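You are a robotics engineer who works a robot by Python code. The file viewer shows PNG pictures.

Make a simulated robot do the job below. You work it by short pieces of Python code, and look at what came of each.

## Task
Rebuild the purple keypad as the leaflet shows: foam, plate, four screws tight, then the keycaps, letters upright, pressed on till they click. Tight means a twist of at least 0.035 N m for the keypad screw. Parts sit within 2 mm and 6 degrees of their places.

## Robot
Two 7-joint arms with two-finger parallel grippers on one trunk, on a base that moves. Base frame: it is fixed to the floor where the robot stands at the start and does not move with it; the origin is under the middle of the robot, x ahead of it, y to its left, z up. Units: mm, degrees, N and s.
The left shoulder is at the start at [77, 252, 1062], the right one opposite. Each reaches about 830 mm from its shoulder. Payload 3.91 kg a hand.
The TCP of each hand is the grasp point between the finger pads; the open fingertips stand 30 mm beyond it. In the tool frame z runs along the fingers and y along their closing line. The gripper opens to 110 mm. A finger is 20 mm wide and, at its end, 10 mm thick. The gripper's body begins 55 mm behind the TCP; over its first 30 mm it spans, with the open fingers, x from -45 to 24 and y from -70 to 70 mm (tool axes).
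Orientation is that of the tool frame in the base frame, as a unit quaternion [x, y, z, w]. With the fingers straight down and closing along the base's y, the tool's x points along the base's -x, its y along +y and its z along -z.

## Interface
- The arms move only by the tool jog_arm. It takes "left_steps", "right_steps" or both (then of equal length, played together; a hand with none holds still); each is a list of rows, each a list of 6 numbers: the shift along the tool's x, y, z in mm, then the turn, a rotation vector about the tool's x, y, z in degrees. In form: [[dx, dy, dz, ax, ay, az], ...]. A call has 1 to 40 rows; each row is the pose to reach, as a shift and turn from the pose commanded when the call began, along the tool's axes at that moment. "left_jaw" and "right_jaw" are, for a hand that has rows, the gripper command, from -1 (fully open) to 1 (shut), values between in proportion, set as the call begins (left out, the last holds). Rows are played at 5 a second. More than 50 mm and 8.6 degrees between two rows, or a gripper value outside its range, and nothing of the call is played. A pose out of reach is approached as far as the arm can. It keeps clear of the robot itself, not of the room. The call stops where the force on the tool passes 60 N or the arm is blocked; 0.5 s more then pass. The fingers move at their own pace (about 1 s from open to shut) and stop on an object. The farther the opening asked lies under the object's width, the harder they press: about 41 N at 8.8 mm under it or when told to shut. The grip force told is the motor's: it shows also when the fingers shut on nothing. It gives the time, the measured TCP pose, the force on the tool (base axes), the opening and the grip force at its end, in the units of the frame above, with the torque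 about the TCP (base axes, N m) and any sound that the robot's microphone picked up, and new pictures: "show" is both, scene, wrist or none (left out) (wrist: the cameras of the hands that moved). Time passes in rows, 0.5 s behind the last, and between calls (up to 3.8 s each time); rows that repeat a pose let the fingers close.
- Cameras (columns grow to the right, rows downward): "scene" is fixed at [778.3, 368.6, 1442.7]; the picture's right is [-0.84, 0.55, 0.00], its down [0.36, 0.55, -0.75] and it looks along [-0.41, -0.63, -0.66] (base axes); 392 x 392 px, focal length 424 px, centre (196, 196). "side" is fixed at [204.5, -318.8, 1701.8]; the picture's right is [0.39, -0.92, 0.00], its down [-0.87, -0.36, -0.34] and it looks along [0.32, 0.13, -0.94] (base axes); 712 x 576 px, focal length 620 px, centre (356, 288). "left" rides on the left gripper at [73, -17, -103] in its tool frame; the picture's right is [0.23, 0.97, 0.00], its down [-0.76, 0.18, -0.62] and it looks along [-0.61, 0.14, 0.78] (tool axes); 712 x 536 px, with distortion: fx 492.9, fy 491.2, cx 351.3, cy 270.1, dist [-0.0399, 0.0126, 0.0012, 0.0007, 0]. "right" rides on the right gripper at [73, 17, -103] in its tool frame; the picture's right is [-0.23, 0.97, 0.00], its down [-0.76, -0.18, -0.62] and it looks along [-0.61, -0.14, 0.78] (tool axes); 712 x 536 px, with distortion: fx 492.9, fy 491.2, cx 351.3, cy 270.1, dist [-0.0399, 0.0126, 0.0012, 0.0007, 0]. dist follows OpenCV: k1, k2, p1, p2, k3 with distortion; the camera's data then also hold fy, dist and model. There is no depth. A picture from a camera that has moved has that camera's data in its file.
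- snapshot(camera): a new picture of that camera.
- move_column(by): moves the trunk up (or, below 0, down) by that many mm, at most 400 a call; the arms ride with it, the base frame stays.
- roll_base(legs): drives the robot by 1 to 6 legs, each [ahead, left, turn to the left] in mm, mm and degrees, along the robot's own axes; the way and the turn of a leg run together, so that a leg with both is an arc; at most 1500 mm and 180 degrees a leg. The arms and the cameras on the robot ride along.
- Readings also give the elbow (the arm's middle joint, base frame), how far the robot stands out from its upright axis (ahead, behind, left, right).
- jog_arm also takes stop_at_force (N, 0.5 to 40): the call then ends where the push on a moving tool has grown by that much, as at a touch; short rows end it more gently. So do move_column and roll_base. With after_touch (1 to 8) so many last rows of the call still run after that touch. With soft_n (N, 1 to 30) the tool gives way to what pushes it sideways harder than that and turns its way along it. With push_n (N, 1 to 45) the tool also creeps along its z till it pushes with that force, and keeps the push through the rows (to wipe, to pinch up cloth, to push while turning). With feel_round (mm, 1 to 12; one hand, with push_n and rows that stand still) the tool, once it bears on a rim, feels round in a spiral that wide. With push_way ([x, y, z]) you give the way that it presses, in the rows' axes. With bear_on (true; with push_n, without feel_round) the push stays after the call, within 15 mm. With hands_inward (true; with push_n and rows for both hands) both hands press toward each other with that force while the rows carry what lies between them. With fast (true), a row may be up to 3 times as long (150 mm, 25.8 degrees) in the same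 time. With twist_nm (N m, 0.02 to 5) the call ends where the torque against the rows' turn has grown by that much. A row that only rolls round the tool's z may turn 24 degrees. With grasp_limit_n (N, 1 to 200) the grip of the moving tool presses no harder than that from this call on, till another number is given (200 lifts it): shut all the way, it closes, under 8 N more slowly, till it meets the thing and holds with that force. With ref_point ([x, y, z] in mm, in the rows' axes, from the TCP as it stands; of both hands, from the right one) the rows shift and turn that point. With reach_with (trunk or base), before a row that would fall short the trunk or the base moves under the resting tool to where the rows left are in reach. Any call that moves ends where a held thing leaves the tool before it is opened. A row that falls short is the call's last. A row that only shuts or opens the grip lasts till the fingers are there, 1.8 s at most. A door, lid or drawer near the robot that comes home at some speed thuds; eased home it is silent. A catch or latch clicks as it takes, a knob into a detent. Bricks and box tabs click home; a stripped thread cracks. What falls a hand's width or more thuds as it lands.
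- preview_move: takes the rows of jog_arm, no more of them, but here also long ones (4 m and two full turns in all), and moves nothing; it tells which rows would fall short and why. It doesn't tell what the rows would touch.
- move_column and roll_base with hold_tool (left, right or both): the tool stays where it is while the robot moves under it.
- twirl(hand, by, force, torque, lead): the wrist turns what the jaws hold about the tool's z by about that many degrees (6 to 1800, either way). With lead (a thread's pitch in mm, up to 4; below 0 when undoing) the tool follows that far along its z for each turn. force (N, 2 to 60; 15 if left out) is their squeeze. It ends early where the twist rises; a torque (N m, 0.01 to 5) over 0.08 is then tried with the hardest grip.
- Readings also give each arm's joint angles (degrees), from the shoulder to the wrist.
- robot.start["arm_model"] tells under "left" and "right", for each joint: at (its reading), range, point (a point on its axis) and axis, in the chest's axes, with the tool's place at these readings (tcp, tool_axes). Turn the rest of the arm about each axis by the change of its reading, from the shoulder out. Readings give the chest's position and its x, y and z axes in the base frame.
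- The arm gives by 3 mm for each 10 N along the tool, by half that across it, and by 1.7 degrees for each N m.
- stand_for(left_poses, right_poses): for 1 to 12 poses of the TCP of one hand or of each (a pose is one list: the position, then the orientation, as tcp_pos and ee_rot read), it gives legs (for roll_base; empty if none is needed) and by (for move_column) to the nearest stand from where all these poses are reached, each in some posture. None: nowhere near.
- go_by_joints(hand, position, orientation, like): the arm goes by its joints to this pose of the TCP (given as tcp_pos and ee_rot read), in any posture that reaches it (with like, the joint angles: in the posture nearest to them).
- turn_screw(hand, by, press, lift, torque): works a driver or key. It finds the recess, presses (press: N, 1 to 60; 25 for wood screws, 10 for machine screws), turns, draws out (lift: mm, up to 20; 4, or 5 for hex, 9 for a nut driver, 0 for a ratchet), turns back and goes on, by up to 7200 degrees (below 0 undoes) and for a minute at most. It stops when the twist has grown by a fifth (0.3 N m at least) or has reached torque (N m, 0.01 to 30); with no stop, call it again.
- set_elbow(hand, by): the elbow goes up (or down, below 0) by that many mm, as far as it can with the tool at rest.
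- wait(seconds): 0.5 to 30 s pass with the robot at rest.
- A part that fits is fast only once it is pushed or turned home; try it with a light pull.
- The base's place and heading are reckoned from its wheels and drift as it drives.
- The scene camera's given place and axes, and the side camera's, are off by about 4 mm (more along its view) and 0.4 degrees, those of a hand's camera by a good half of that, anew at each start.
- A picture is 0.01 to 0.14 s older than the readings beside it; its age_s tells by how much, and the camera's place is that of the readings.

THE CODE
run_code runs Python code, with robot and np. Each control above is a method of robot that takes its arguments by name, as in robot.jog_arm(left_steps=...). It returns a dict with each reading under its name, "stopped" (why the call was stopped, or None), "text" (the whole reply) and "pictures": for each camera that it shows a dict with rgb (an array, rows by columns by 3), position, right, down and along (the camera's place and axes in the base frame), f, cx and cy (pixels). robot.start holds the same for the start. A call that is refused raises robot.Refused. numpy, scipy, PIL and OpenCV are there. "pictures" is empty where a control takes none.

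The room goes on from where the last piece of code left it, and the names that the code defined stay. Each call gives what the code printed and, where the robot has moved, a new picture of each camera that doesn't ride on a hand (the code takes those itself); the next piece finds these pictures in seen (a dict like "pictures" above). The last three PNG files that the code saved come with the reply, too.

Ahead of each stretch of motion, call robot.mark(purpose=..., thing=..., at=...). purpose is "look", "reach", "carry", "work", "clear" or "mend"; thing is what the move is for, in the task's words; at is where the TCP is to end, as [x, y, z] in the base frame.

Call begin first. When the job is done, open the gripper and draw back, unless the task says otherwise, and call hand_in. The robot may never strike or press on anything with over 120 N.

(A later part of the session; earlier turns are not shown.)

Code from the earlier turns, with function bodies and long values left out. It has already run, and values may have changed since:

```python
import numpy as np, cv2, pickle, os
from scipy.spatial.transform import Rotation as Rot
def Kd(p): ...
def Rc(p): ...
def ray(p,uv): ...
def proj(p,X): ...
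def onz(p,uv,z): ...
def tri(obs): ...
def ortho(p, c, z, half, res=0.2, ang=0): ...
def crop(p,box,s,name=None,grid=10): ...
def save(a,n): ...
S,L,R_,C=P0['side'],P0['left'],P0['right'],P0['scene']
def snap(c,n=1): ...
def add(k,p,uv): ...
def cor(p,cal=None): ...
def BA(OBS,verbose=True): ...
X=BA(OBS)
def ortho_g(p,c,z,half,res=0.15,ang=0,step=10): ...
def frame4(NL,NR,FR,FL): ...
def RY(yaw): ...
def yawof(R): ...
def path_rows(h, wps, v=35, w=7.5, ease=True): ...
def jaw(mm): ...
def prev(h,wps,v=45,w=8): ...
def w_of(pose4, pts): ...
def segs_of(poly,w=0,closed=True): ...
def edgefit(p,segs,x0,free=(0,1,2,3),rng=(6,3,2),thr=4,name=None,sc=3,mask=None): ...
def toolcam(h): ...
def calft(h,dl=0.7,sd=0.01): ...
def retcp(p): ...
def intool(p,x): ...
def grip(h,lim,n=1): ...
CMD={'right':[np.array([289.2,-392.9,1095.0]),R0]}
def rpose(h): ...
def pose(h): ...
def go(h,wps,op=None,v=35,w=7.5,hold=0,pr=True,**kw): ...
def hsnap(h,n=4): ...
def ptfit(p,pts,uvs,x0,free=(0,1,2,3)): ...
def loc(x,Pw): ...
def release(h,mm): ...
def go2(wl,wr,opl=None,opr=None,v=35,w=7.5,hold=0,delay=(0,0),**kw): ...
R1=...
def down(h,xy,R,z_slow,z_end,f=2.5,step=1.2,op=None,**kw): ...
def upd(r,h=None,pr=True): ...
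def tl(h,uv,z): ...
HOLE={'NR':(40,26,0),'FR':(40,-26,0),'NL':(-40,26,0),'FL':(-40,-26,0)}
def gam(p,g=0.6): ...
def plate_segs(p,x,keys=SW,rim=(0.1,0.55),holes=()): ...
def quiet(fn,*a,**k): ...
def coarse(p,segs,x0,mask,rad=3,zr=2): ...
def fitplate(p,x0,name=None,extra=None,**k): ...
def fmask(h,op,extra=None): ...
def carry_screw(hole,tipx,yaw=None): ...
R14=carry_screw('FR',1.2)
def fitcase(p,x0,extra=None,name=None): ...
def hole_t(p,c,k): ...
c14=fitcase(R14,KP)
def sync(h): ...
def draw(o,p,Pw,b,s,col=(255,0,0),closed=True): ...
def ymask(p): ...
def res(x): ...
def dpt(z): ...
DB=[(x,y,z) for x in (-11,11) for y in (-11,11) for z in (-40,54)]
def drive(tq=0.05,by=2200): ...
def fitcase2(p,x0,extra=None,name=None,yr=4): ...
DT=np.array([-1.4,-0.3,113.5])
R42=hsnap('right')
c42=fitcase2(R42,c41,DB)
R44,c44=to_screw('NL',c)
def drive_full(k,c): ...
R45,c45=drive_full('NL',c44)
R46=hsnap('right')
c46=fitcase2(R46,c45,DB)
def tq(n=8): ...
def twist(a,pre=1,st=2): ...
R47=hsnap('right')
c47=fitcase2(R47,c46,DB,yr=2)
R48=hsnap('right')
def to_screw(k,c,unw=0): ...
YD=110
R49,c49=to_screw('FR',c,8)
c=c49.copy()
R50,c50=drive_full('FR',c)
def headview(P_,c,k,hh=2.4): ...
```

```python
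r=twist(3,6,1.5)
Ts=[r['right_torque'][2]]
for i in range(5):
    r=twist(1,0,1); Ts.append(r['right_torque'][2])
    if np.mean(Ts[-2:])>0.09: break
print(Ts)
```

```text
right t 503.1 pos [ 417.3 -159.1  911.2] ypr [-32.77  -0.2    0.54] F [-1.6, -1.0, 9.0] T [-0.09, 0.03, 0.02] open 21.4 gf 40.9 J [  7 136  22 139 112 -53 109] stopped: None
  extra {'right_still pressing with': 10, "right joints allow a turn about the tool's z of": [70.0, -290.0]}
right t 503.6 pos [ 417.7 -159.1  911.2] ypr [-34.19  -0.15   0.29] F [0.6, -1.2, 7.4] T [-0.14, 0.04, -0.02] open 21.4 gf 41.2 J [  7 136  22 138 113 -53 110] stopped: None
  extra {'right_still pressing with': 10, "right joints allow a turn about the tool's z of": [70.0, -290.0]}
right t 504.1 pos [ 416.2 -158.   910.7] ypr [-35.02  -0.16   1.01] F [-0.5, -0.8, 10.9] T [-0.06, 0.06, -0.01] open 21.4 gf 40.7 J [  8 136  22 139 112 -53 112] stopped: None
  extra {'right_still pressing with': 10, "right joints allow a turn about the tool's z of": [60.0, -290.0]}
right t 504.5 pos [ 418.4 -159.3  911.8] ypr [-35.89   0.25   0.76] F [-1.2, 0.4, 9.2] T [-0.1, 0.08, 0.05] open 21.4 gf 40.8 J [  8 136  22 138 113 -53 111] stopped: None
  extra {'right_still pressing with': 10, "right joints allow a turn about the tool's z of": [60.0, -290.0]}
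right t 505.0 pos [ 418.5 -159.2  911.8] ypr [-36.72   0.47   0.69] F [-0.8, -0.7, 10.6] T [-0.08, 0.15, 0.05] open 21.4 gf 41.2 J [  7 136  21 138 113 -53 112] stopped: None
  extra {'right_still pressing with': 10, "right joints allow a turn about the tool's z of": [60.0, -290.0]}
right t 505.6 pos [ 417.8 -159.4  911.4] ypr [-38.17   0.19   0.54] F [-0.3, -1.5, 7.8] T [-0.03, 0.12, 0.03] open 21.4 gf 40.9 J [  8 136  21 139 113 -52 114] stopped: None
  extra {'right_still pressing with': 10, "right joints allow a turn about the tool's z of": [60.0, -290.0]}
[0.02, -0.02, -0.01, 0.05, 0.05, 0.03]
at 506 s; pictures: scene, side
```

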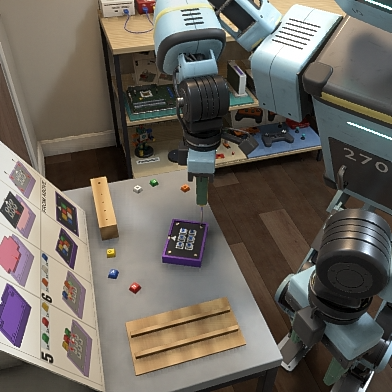

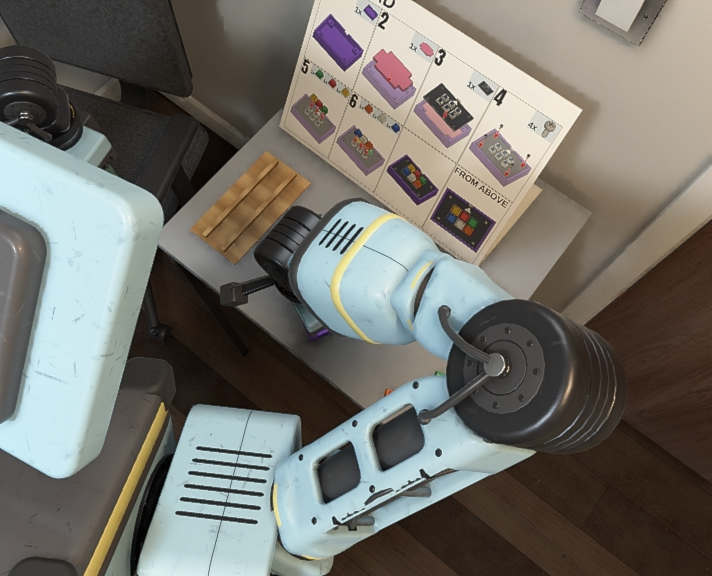

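```python
for i in range(9):
    r=quiet(twist,1,0,1)[0]; Ts.append(r['right_torque'][2])
    if np.mean(Ts[-3:])>0.08: break
print(Ts,np.mean(Ts[3:]),yawof(rpose('right')[1]),[k for k in r if k not in robot.start])
R51=hsnap('right'); c51=fitcase2(R51,c50+[0,0,1.5,0],DB,yr=2); print(hole_t(R51,c51,'FR'))
```

```text
[0.02, -0.02, -0.01, 0.05, 0.05, 0.03, 0.08, 0.07, 0.05, 0.0, 0.06, 0.02, 0.08, 0.05, 0.04] 0.04833333333333334 [-46.92338691   0.12304063   0.57140965] ['right_still pressing with', "right joints allow a turn about the tool's z of"]
  read-cmd [0. 0. 0.] cam-cmd [-0.  -0.7 -1.4] rot [-0.09 -0.02 -0.  ]
case [ 465.75 -146.88  796.25  -42.16] (564, 0.19)
[ -1.85  -0.14 114.65]
at 511 s; pictures: scene, side
```

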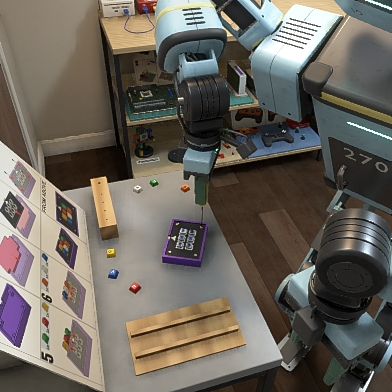

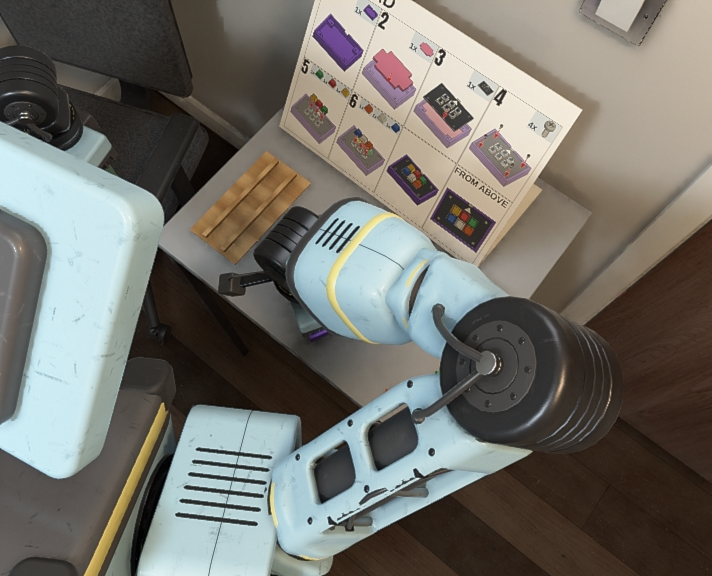

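```python
src={'Q':[R_,R1,S],'W':[L,S,C],'E':[R_,S,C],'A':[L,R1,S],'S':[R_,S,C],'D':[R_,S,C]}
CALold={'right':np.array([0.32,1.12,3.17,-0.01,-0.02,0.06])}
save(np.hstack([np.vstack([ortho_g(p_,X[k],788 if p_['cam'] in('left','right') else 789.6,17,0.135,0) for p_ in src[k]]) for k in 'QWEASD']),'a.png')
```

```text
at 511 s; pictures: a.png
```

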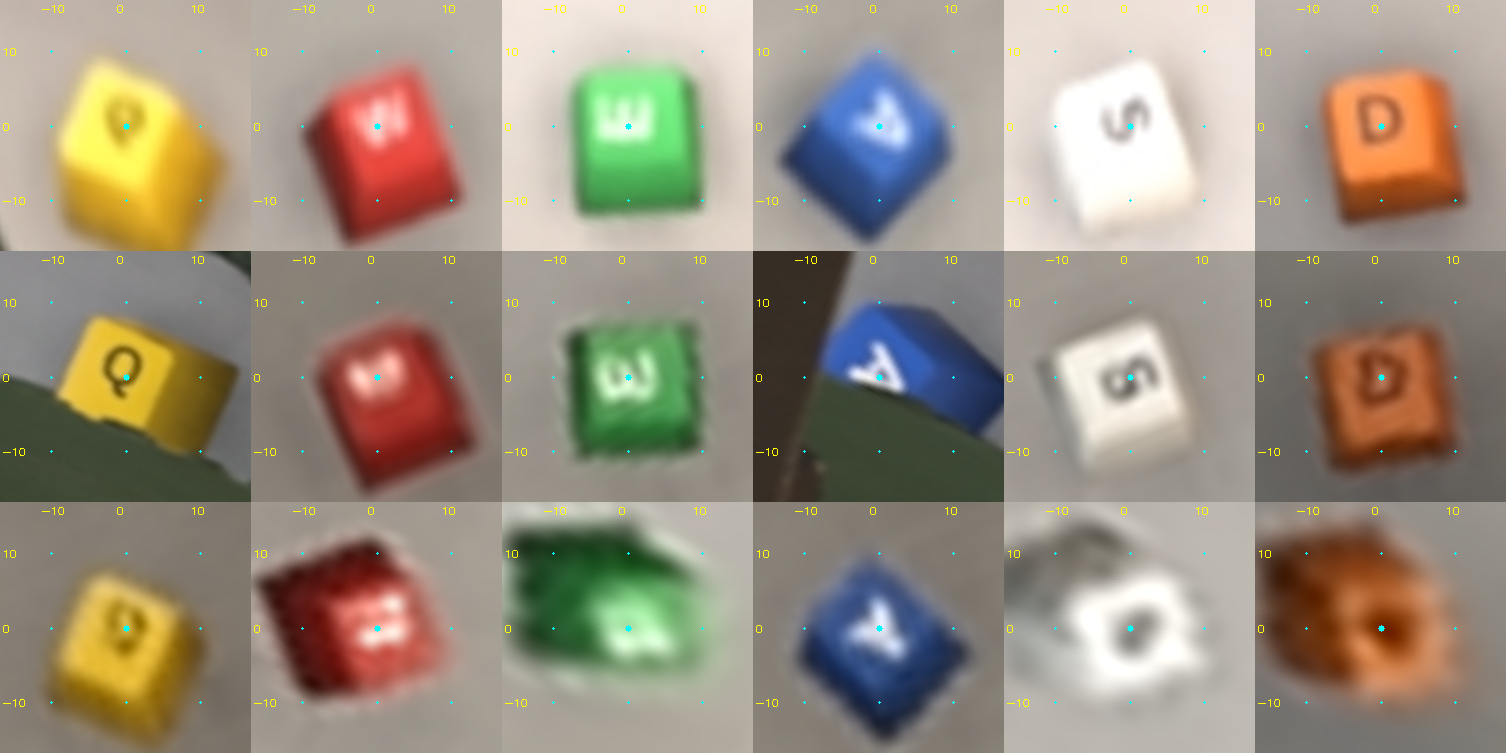

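```python
hole=np.array([548.6,-389.3,819.5]); YD=88
t=hole-RY(YD).apply(DT*[1,1,0]); t[2]=819.5+113.5+5
robot.mark(purpose='carry',thing='screwdriver',at=[float(t[0]),float(t[1]),896])
p,R=pose('right'); R1_=R*Rot.from_euler('z',-2.5,degrees=True)
r=go('right',[(p+[0,0,3],R1_),(p+[0,0,14],R1_)],v=7,pr=False)
r=go('right',[(p+[10,-22,50],-25),(t+[-5,9,22],YD),(t+[0,0,12],YD),(t,YD)],v=22,w=8.3,hold=2)
R52=hsnap('right'); crop(gam(R52),(290,20,430,220),6,'a.png')
```

```text
right t 516.1 pos [ 548.8 -393.2  935.4] ypr [87.57  0.    0.16] F [0.9, -0.4, -0.8] T [0.01, 0.01, 0.0] open 21.4 gf 40.9 J [ 20  98  17 103  99 -92 -56] stopped: None
  extra {'left_mean force': [0.07, 0.04, -0.06], 'right_mean force': [-0.21, 0.14, -1.16], "right joints allow a turn about the tool's z of": [230.0, -110.0]}
  read-cmd [ 0.5 -2.5 -2.6] cam-cmd [ 0.  -2.  -4.1] rot [ 0.04  0.1  -0.41]
at 516 s; pictures: scene, side, a.png
```

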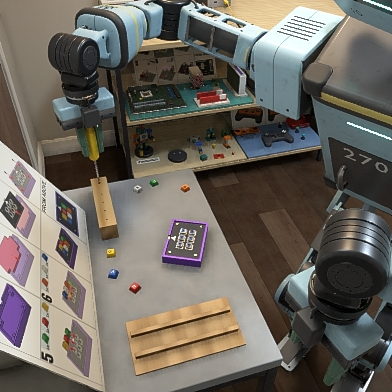

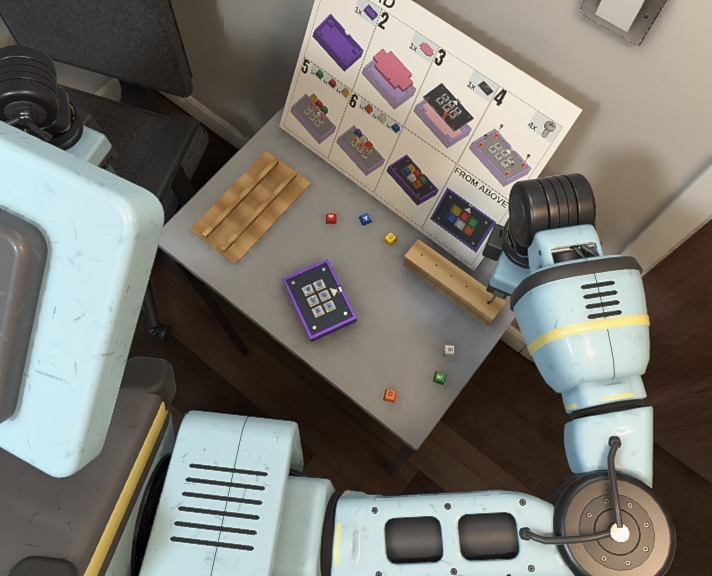

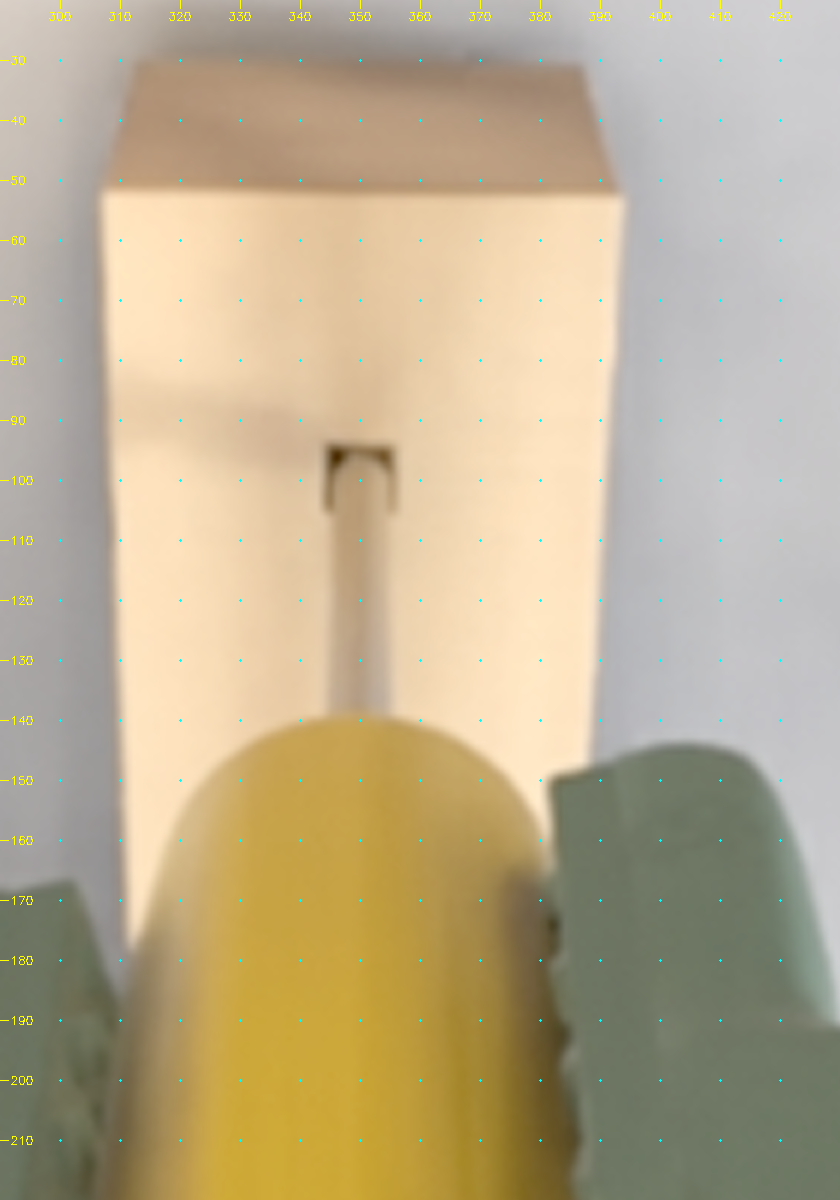

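```python
sync('right')
Y=tl('right',(350.2,99.8),115.5); print(Y)
p,R=pose('right')
r=go('right',[(p+R.apply([Y[0]+1.6,Y[1]+0.3,0.5]),R)],hold=1)
R53=hsnap('right'); crop(gam(R53),(320,65,380,125),10,'a.png')
```

```text
[ -3.81978695  -0.79497908 115.5       ]
right t 516.5 pos [ 548.9 -389.1  933. ] ypr [87.57  0.    0.16] F [-0.1, 0.0, 0.0] T [0.01, -0.01, 0.02] open 21.4 gf 41.4 J [ 19  99  17 103  99 -92 -56] stopped: None
  extra {"right joints allow a turn about the tool's z of": [230.0, -110.0]}
  read-cmd [-0.2  1.7 -1.2] cam-cmd [-1.8  0.4 -0.6] rot [ 0.06  0.18 -0.41]
at 517 s; pictures: scene, side, a.png
```

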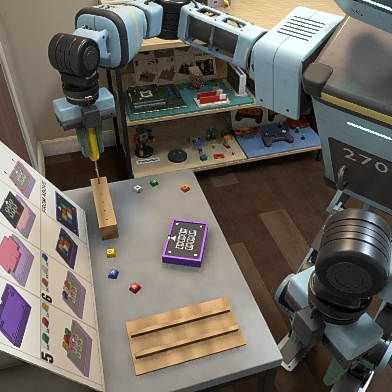

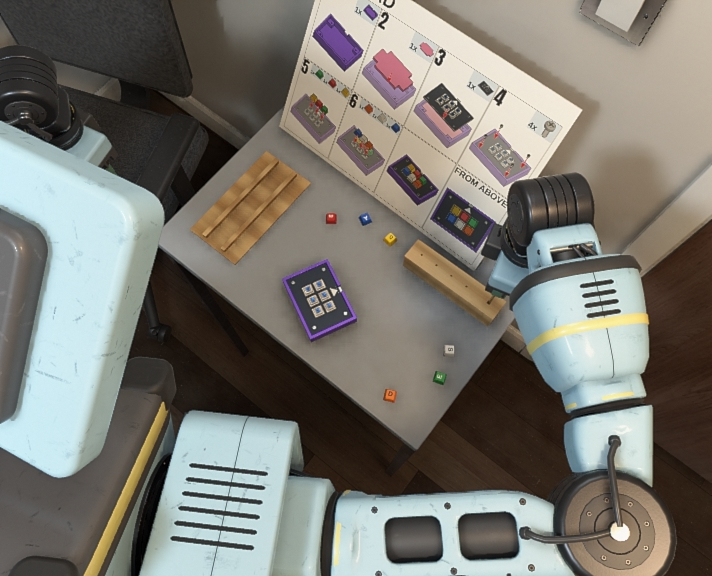

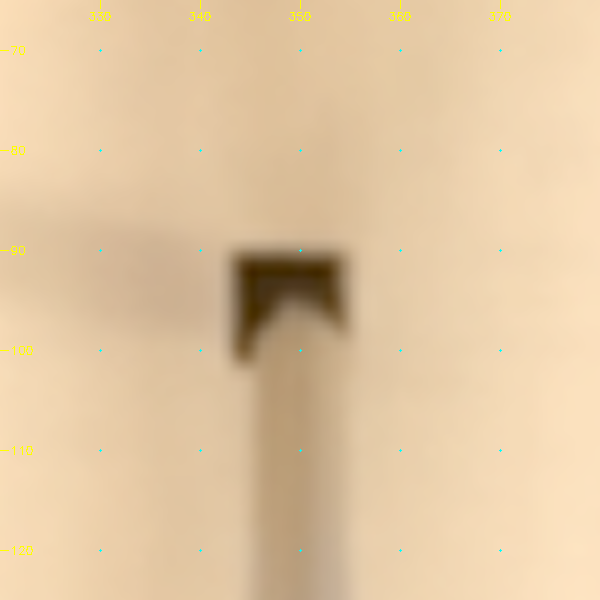

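```python
p,R=pose('right')
rows=[[0,-0.5,2,0,0,0],[0,-0.5,4.5,0,0,0],[0,-0.5,8,0,0,0]]+[[-0.015*z,-0.5,float(z),0,0,0] for z in (13,18,23,28,32,34.5,36,37.5,39,40.5)]
r=upd(robot.jog_arm(right_steps=rows,stop_at_force=4),'right'); CMD['right'][0]=rpose('right')[0]; sync('right')
R54=hsnap('right'); crop(gam(R54),(280,40,430,220),5,'a.png')
```

```text
right t 519.8 pos [ 548.  -389.1  896.8] ypr [87.57  0.08  0.08] F [0.7, 0.1, 1.3] T [-0.06, -0.06, 0.02] open 21.4 gf 40.6 J [ 16  97  15 104  96 -87 -56] stopped: stopped in row 13 (right hand): the force on the tool changed by as much as was asked; the commanded pose now lies on the row's line, as far along as the tool got
  extra {"right joints allow a turn about the tool's z of": [230.0, -110.0]}
  read-cmd [-0.   0.8  0.9] cam-cmd [ 0.  -0.8 -0.9] rot [-0.02  0.27 -0.54]
at 520 s; pictures: scene, side, a.png
```

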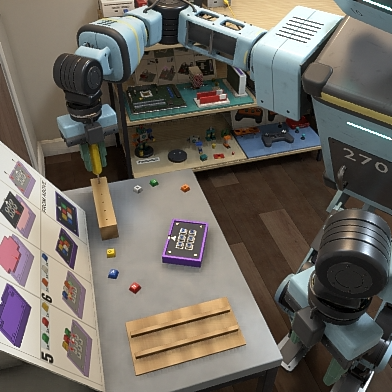

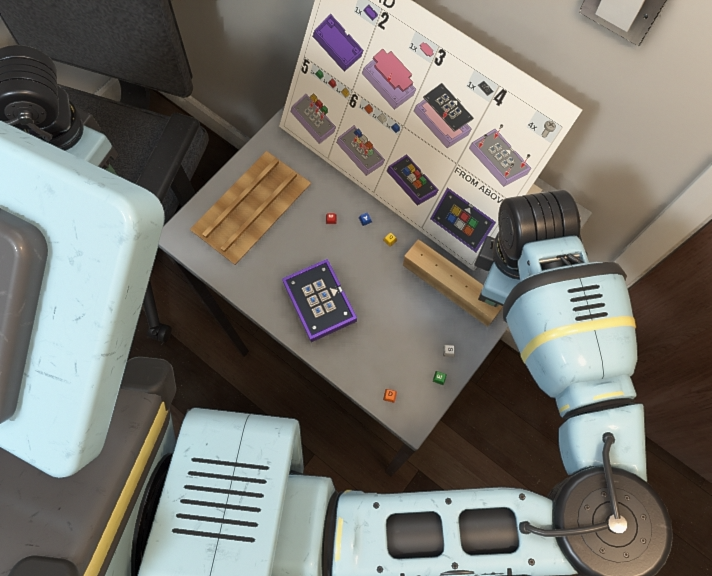

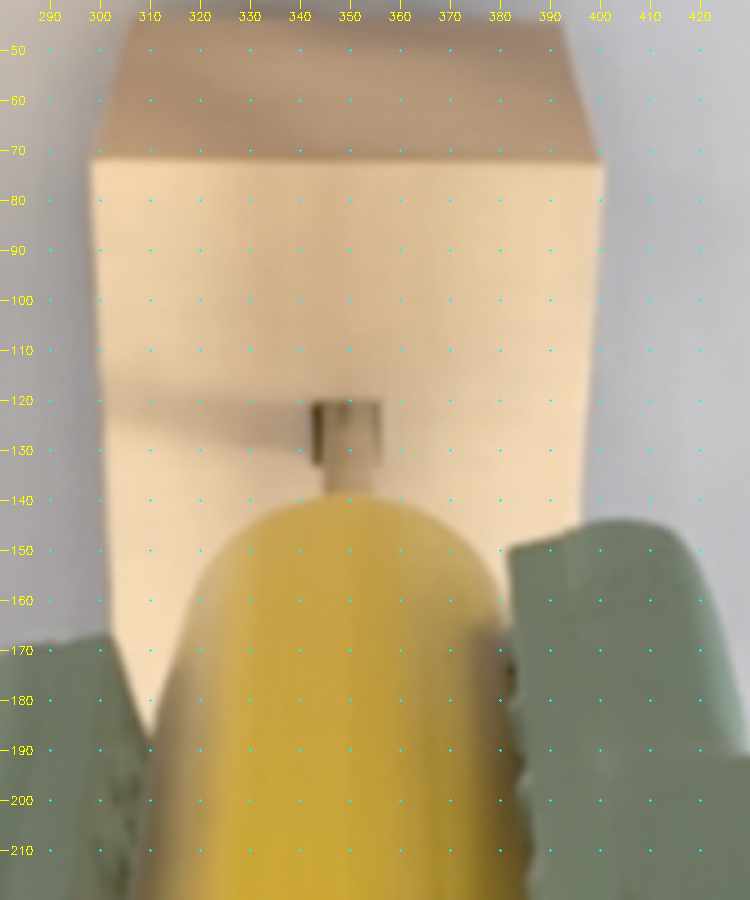

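```python
CAP={k:np.r_[X[k][:2]+[0.3,-2.0],788,y] for k,y in dict(Q=-25,W=22,E=91,A=-130,S=-70,D=9).items()}
for k in CAP: CAP[k][:3]=w_of(CAP[k],[0,-1.3,0])
robot.mark(purpose='clear',thing='screwdriver',at=[547,-352,902])
r=release('right',36)
e=CAP['E']
robot.mark(purpose='reach',thing='green keycap',at=[float(e[0]),float(e[1]),815])
p,R=pose('right')
r=go('right',[(p+[1,34,5],R),(p+[-15,42,6],R),((455,-354,898),90),((e[0],e[1],868),91),((e[0],e[1],836),91)],v=28,hold=1)
R55=hsnap('right',6); crop(R55,(100,0,660,420),2,'a.png',20); crop(R55,(300,110,400,210),12,'b.png',10)
```

```text
right t 520.4 pos [ 548.  -389.1  896.8] ypr [87.57  0.08  0.08] F [-0.4, 0.5, 0.2] T [-0.01, -0.01, 0.03] open 36.0 gf 0.0 J [ 16  97  15 104  96 -87 -56] stopped: None
  extra {'left_mean force': [-0.07, -0.03, -0.13], 'right_mean force': [0.18, -0.04, 0.02], "right joints allow a turn about the tool's z of": [230.0, -110.0]}
right t 522.6 pos [ 422.  -360.3  837. ] ypr [90.81  0.08 -0.24] F [0.1, 0.2, 0.4] T [-0.01, -0.01, 0.04] open 36.0 gf 0.0 J [  -8   68   44  132   79 -102  -49] stopped: None
  extra {"right joints allow a turn about the tool's z of": [220.0, -120.0]}
  read-cmd [-1.7  2.1  1. ] cam-cmd [-1.1  2.3 -0.4] rot [ 0.13 -0.18 -0.38]
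at 523 s; pictures: scene, side, a.png, b.png
```

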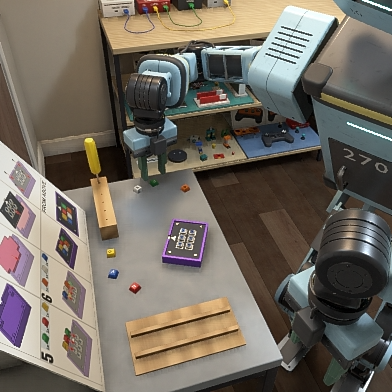

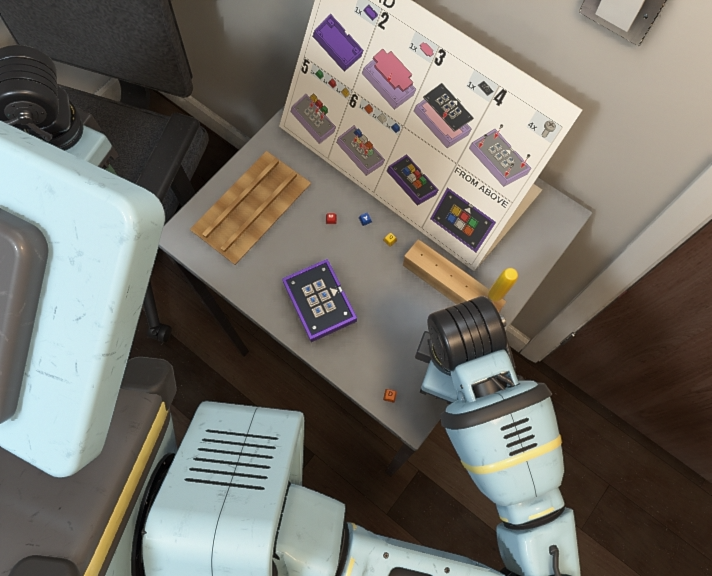

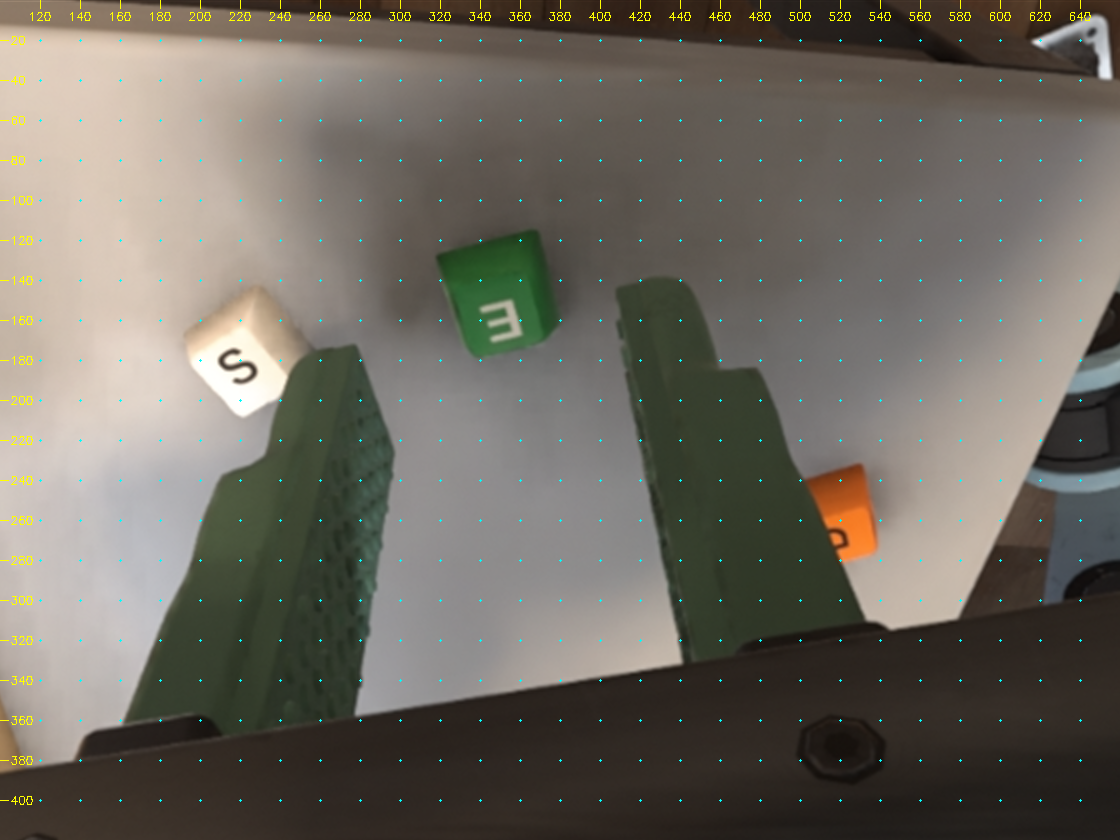

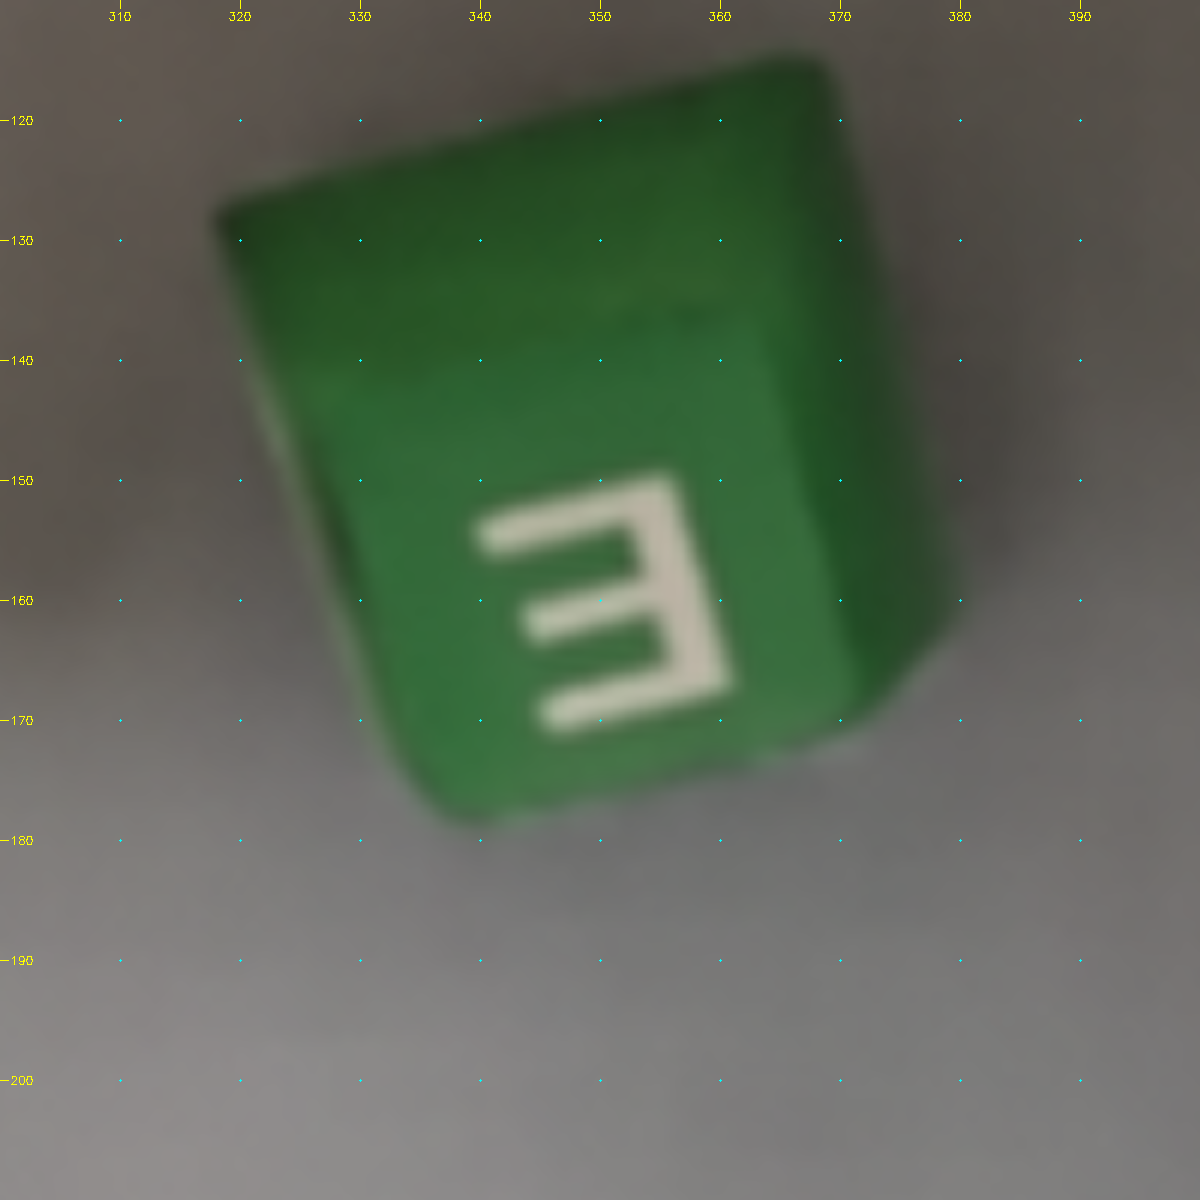

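```python
for zt in (777,778.3,779.6):
    B=onz(cor(R55),[(317.5,127),(368.7,113.7),(380.5,160.5)],zt); cen=(B[0]+B[2])/2
    print(zt,np.linalg.norm(B[0]-B[1]).round(2),np.linalg.norm(B[2]-B[1]).round(2),cen.round(2))
    for h_ in (8,9,10,11):
        print('   ',h_,loc(np.r_[cen,91],onz(cor(R55),[(335.5,180),(372.5,171),(364,136.5),(326,144)],zt+h_))[:,:2].round(1).tolist())
# table height from the case's bottom edge
for hh in (18,19,20): print(hh,proj(cor(R14),w_of(c14,[[54,39,-hh],[54,-39,-hh]])).round(1).tolist(),'seen (162.5,144.3),(380.3,91.5)')
save(np.hstack([ortho_g(R55,CAP[k],788,17,0.07,CAP[k][3],5) for k in 'ES']),'a.png')
```

```text
777 17.6 17.4 [ 423.63 -362.92  777.  ]
    8 [[6.9, 8.2], [-6.1, 7.7], [-5.9, -5.0], [6.6, -5.3]]
    9 [[6.7, 7.6], [-6.2, 7.2], [-6.0, -5.4], [6.5, -5.7]]
    10 [[6.5, 7.1], [-6.2, 6.7], [-6.0, -5.8], [6.3, -6.1]]
    11 [[6.4, 6.6], [-6.3, 6.2], [-6.1, -6.2], [6.2, -6.5]]
778.3 17.45 17.26 [ 423.51 -363.48  778.3 ]
    8 [[6.8, 8.1], [-6.0, 7.6], [-5.9, -5.0], [6.6, -5.2]]
    9 [[6.6, 7.5], [-6.1, 7.1], [-5.9, -5.4], [6.4, -5.7]]
    10 [[6.5, 7.0], [-6.2, 6.6], [-6.0, -5.8], [6.3, -6.1]]
    11 [[6.3, 6.5], [-6.2, 6.1], [-6.1, -6.2], [6.1, -6.5]]
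779.6 17.31 17.12 [ 423.38 -364.05  779.6 ]
    8 [[6.7, 8.0], [-6.0, 7.5], [-5.8, -4.9], [6.5, -5.2]]
    9 [[6.6, 7.4], [-6.1, 7.0], [-5.9, -5.4], [6.4, -5.6]]
    10 [[6.4, 6.9], [-6.1, 6.5], [-6.0, -5.8], [6.2, -6.1]]
    11 [[6.3, 6.4], [-6.2, 6.0], [-6.0, -6.2], [6.0, -6.5]]
18 [[162.5, 143.2], [381.5, 90.6]] seen (162.5,144.3),(380.3,91.5)
19 [[163.3, 142.0], [381.4, 89.5]] seen (162.5,144.3),(380.3,91.5)
20 [[164.2, 140.8], [381.2, 88.6]] seen (162.5,144.3),(380.3,91.5)
at 523 s; pictures: a.png
```

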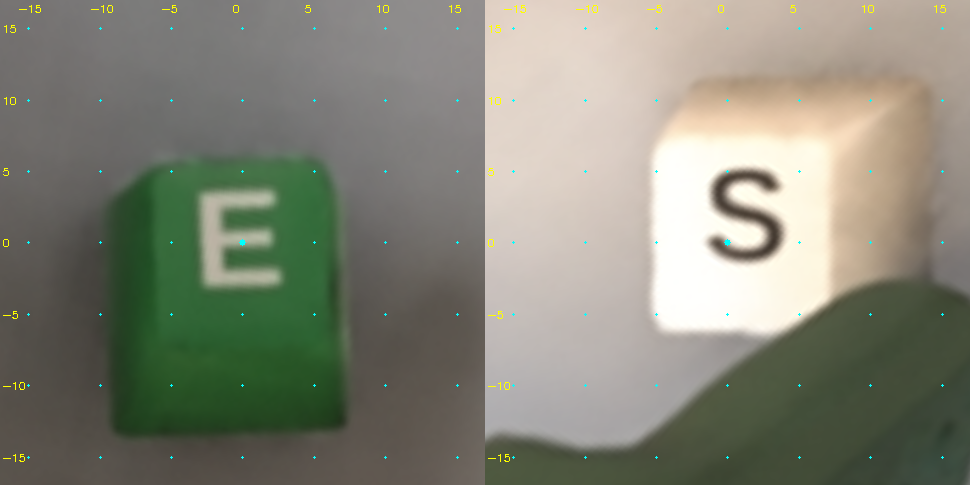

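```python
CB,CTu,CTv,CH=8.68,6.2,6.5,9.8
def cap_segs(p,x):
    c=loc(x,cor(p)['position']); B=[np.array([a*CB,b*CB,0]) for a,b in ((1,-1),(1,1),(-1,1),(-1,-1))]; T=[np.array([a*CTu,b*CTv,CH]) for a,b in ((1,-1),(1,1),(-1,1),(-1,-1))]
    vis=[]
    for i in range(4):
        j=(i+1)%4; n=np.cross(B[j]-B[i],T[i]-B[i]); vis.append(n@(c-B[i])>0)
    sg=[]
    for i in range(4):
        j=(i+1)%4
        if vis[i]: sg+=[(B[i],B[j])]*3
        else: sg.append((T[i],T[j]))
        if vis[i]!=vis[i-1]: sg.append((B[i]*0.985,T[i]*[0.98,0.98,1]))
    return sg
def fitcap(p,x0,name=None,free=(0,1,3),mask=True,rad=4):
    m=fmask(p['cam'],p['open']) if mask else None; best=None
    for dy in (-5,0,5):
        x1=np.array(x0,float); x1[3]+=dy; sg=cap_segs(p,x1); x=coarse(p,sg,x1,m,rad=rad,zr=0)
        try: x,txt=quiet(edgefit,p,cap_segs(p,x),x,free=free,rng=(3,2,1.5),thr=2,mask=m)
        except Exception as ex: continue
        n=int(txt.split(' n ')[1].split()[0]); mad=float(txt.split('mad ')[1].split()[0]); sc=n/(mad+0.5)
        if best is None or sc>best[0]: best=(sc,x,txt)
    x=best[1]; print(best[2].strip())
    if name:
        u=proj(cor(p),w_of(x,[0,0,5])).astype(int); b=(u[0]-55,u[1]-55,u[0]+55,u[1]+55); o=crop(gam(p,.7),b,7,None,10)
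        for a_,b_ in cap_segs(p,x): draw(o,p,w_of(x,[a_,b_]),b,7)
        o2=ortho_g(p,x,x[2]+CH-0.5,13.475,0.035,x[3],5); save(np.hstack([o[:len(o2)],o2[:len(o)]]),name)
    return x
ZT=779.5
e55=fitcap(R55,[423.4,-364,ZT,91],'a.png'); fitcap(R55,e55,free=(0,1,2,3))
r=go('right',[((e55[0],e55[1],824),e55[3]),((e55[0],e55[1],815.3),e55[3])],op=26,v=10,hold=1)
R56=hsnap('right',6); e56=fitcap(R56,e55,'b.png'); print(intool(R56,e56)); fitcap(R56,e56,free=(0,1,2,3))
```

```text
fit [ 423.37 -363.91  779.5    92.95] n 152 mad 0.23 seg [0.4, 0.4, 0.4, -0.5, -0.2, 0.4, 0.4, 0.4, -0.2, -0.0, -0.0, -0.0]
fit [ 423.46 -363.56  778.61   92.96] n 151 mad 0.21 seg [0.2, 0.2, 0.2, -0.7, -0.4, 0.3, 0.3, 0.3, 0.0, -0.0, -0.0, -0.0]
right t 523.7 pos [ 423.9 -362.1  815.8] ypr [92.59  0.    0.  ] F [0.6, -0.4, -0.3] T [0.0, 0.0, -0.01] open 26.2 gf 0.0 J [ -9  67  42 131  76 -99 -52] stopped: None
  extra {"right joints allow a turn about the tool's z of": [230.0, -120.0]}
  read-cmd [0.5 1.8 0.5] cam-cmd [0.  2.7 0.1] rot [-0.02 -0.1  -0.47]
fit [ 421.95 -362.94  779.5    93.18] n 128 mad 0.17 seg [-0.1, -0.1, -0.1, -0.1, -0.9, -0.2, -0.2, -0.2, -0.5, -0.0, -0.0, -0.0]
[-1.05  1.37 35.8   0.23]
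fit [ 421.89 -363.16  779.96   93.11] n 128 mad 0.16 seg [-0.0, -0.0, -0.0, 0.1, -0.8, -0.1, -0.1, -0.1, -0.7, 0.0, 0.0, 0.0]
at 524 s; pictures: scene, side, a.png, b.png
```

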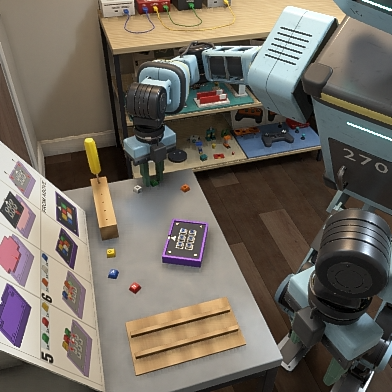

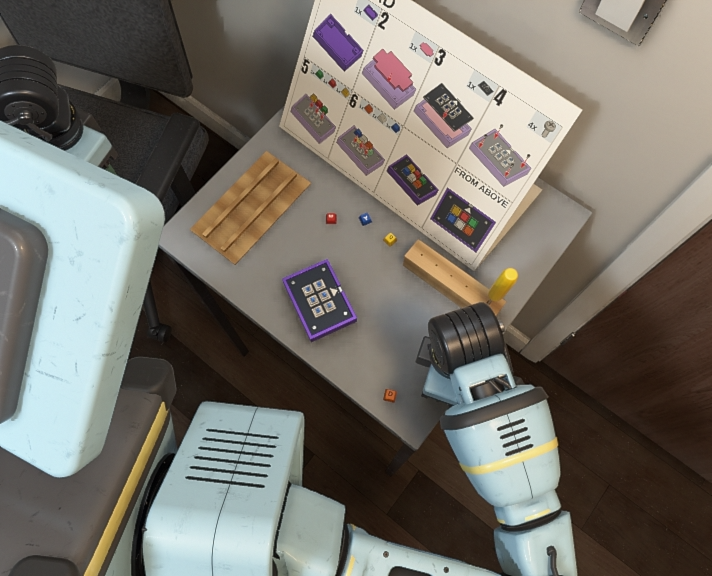

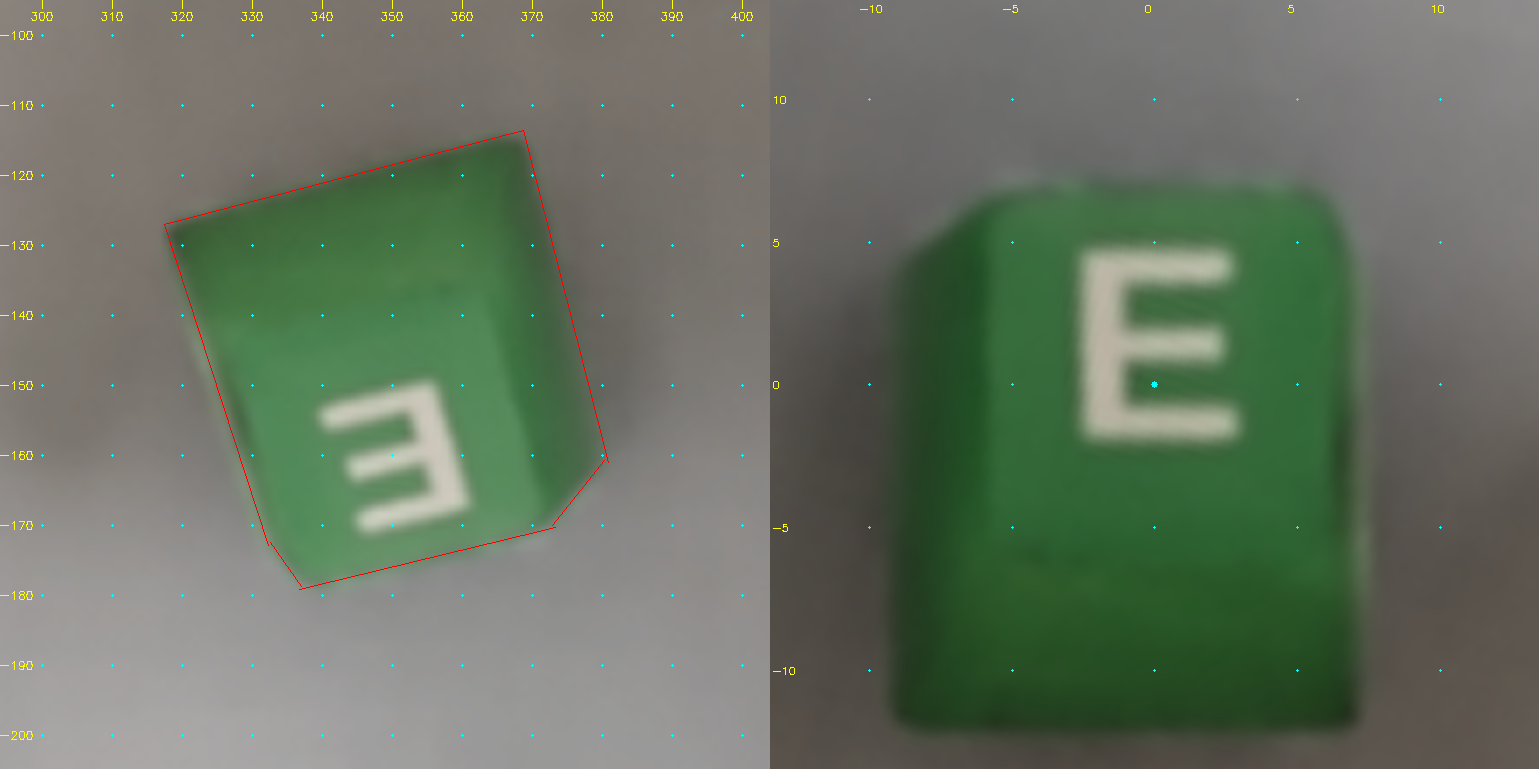

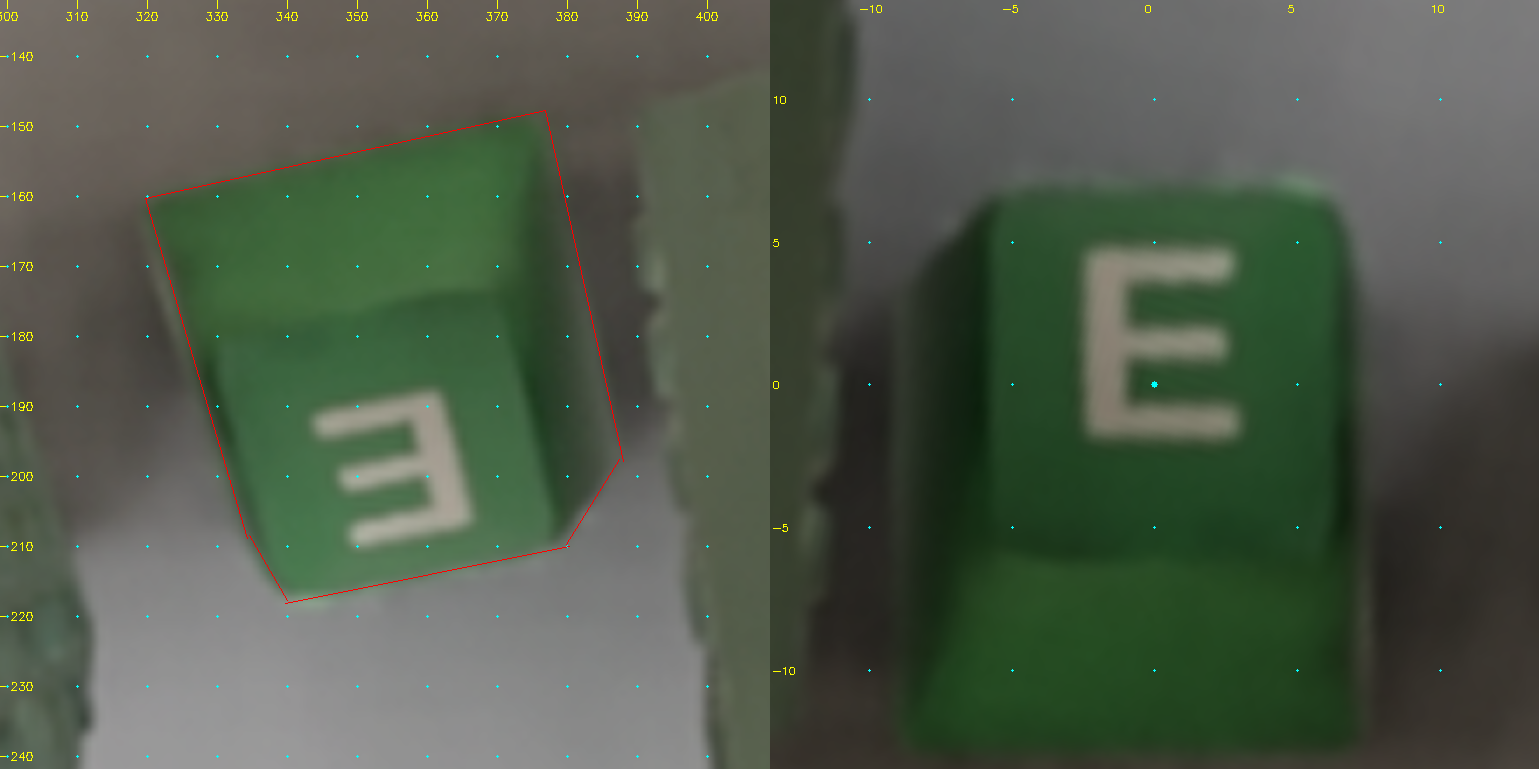

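```python
import inspect
print(pose('right'), rpose('right'))
p=hsnap('right',2)
save(p['rgb'],'a.png') if True else None
```

```text
(array([ 423.37421224, -363.91282759,  815.3       ]), Rotation.from_matrix(array([[ 0.05154655, -0.99867059,  0.        ],
                            [-0.99867059, -0.05154655,  0.        ],
                            [-0.        ,  0.        , -1.        ]]))) (array([ 423.9, -362.1,  815.8]), Rotation.from_matrix(array([[ 0.0452385 , -0.99897621,  0.        ],
                            [-0.99897621, -0.0452385 , -0.        ],
                            [ 0.        ,  0.        , -1.        ]])))
  read-cmd [0.5 1.8 0.5] cam-cmd [0.  2.7 0.1] rot [-0.02 -0.1  -0.47]
at 524 s; pictures: a.png
```

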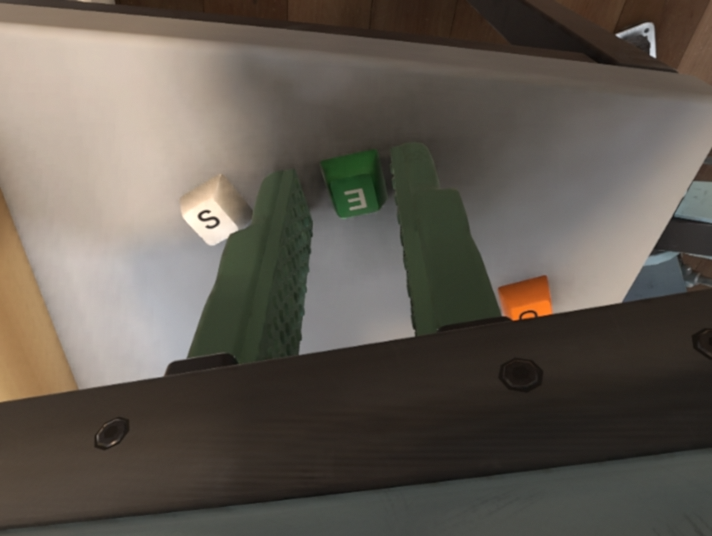

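```python
crop(p,(300,130,410,240),7,'a.png')
```

```text
at 524 s; pictures: a.png
```

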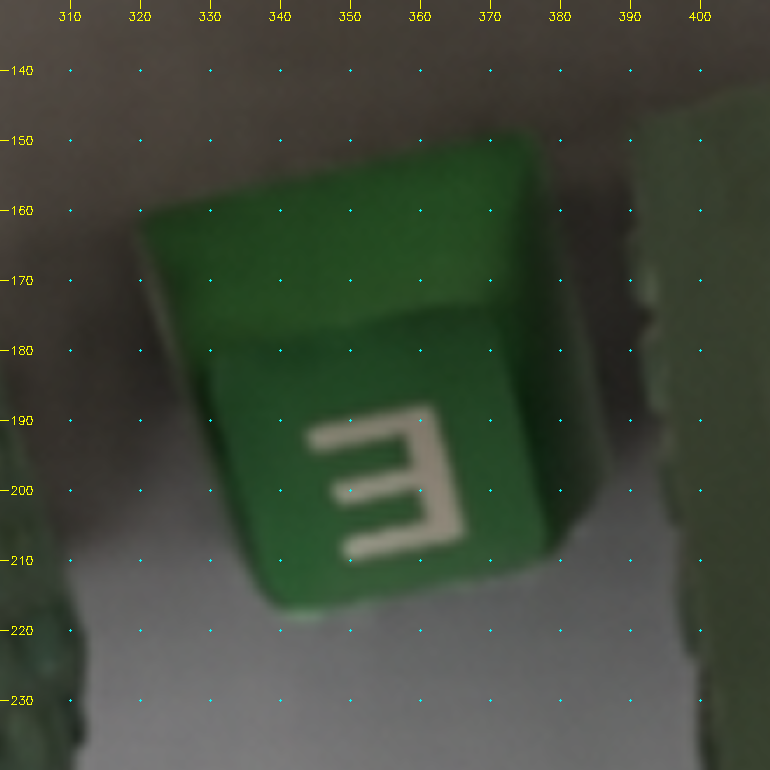

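```python
print(sync('right'))
r=grip('right',12)
p=hsnap('right',3)
x=fitcap(p,[*(p['tcp']+p['Rt'].apply([-1,0,0]))[:2],779.5,93],'a.png'); print(intool(p,x))
save(p['rgb'],'b.png'); pE0=p
```

```text
[0.27557449 2.27874865 0.29911707]
right t 524.9 pos [ 424.3 -362.7  817. ] ypr [92.59 -0.08 -0.08] F [-0.2, -0.1, 3.7] T [0.01, 0.01, 0.02] open 14.0 gf 8.2 J [  -9   67   42  132   76 -100  -52] stopped: None
  extra {'left_mean force': [0.02, 0.06, -0.07], 'right_mean force': [-0.2, -0.22, 0.88], "right joints allow a turn about the tool's z of": [230.0, -120.0]}
  read-cmd [ 0.7 -1.1  1.4] cam-cmd [-1.5 -0.5  1.1] rot [-0.08 -0.25 -0.42]
numpy/_core/fromnumeric.py:3860: RuntimeWarning: Mean of empty slice.
  return _methods._mean(a, axis=axis, dtype=dtype,
numpy/_core/_methods.py:144: RuntimeWarning: invalid value encountered in scalar divide
  ret = ret.dtype.type(ret / rcount)
fit [ 421.76 -361.62  779.5    93.5 ] n 61 mad 0.29 seg [0.1, 0.1, 0.1, 0.4, 0.0, None, None, None, None, 0.1, 0.1, 0.1]
[-0.12  1.89 36.1   0.55]
at 525 s; pictures: scene, side, a.png, b.png
```

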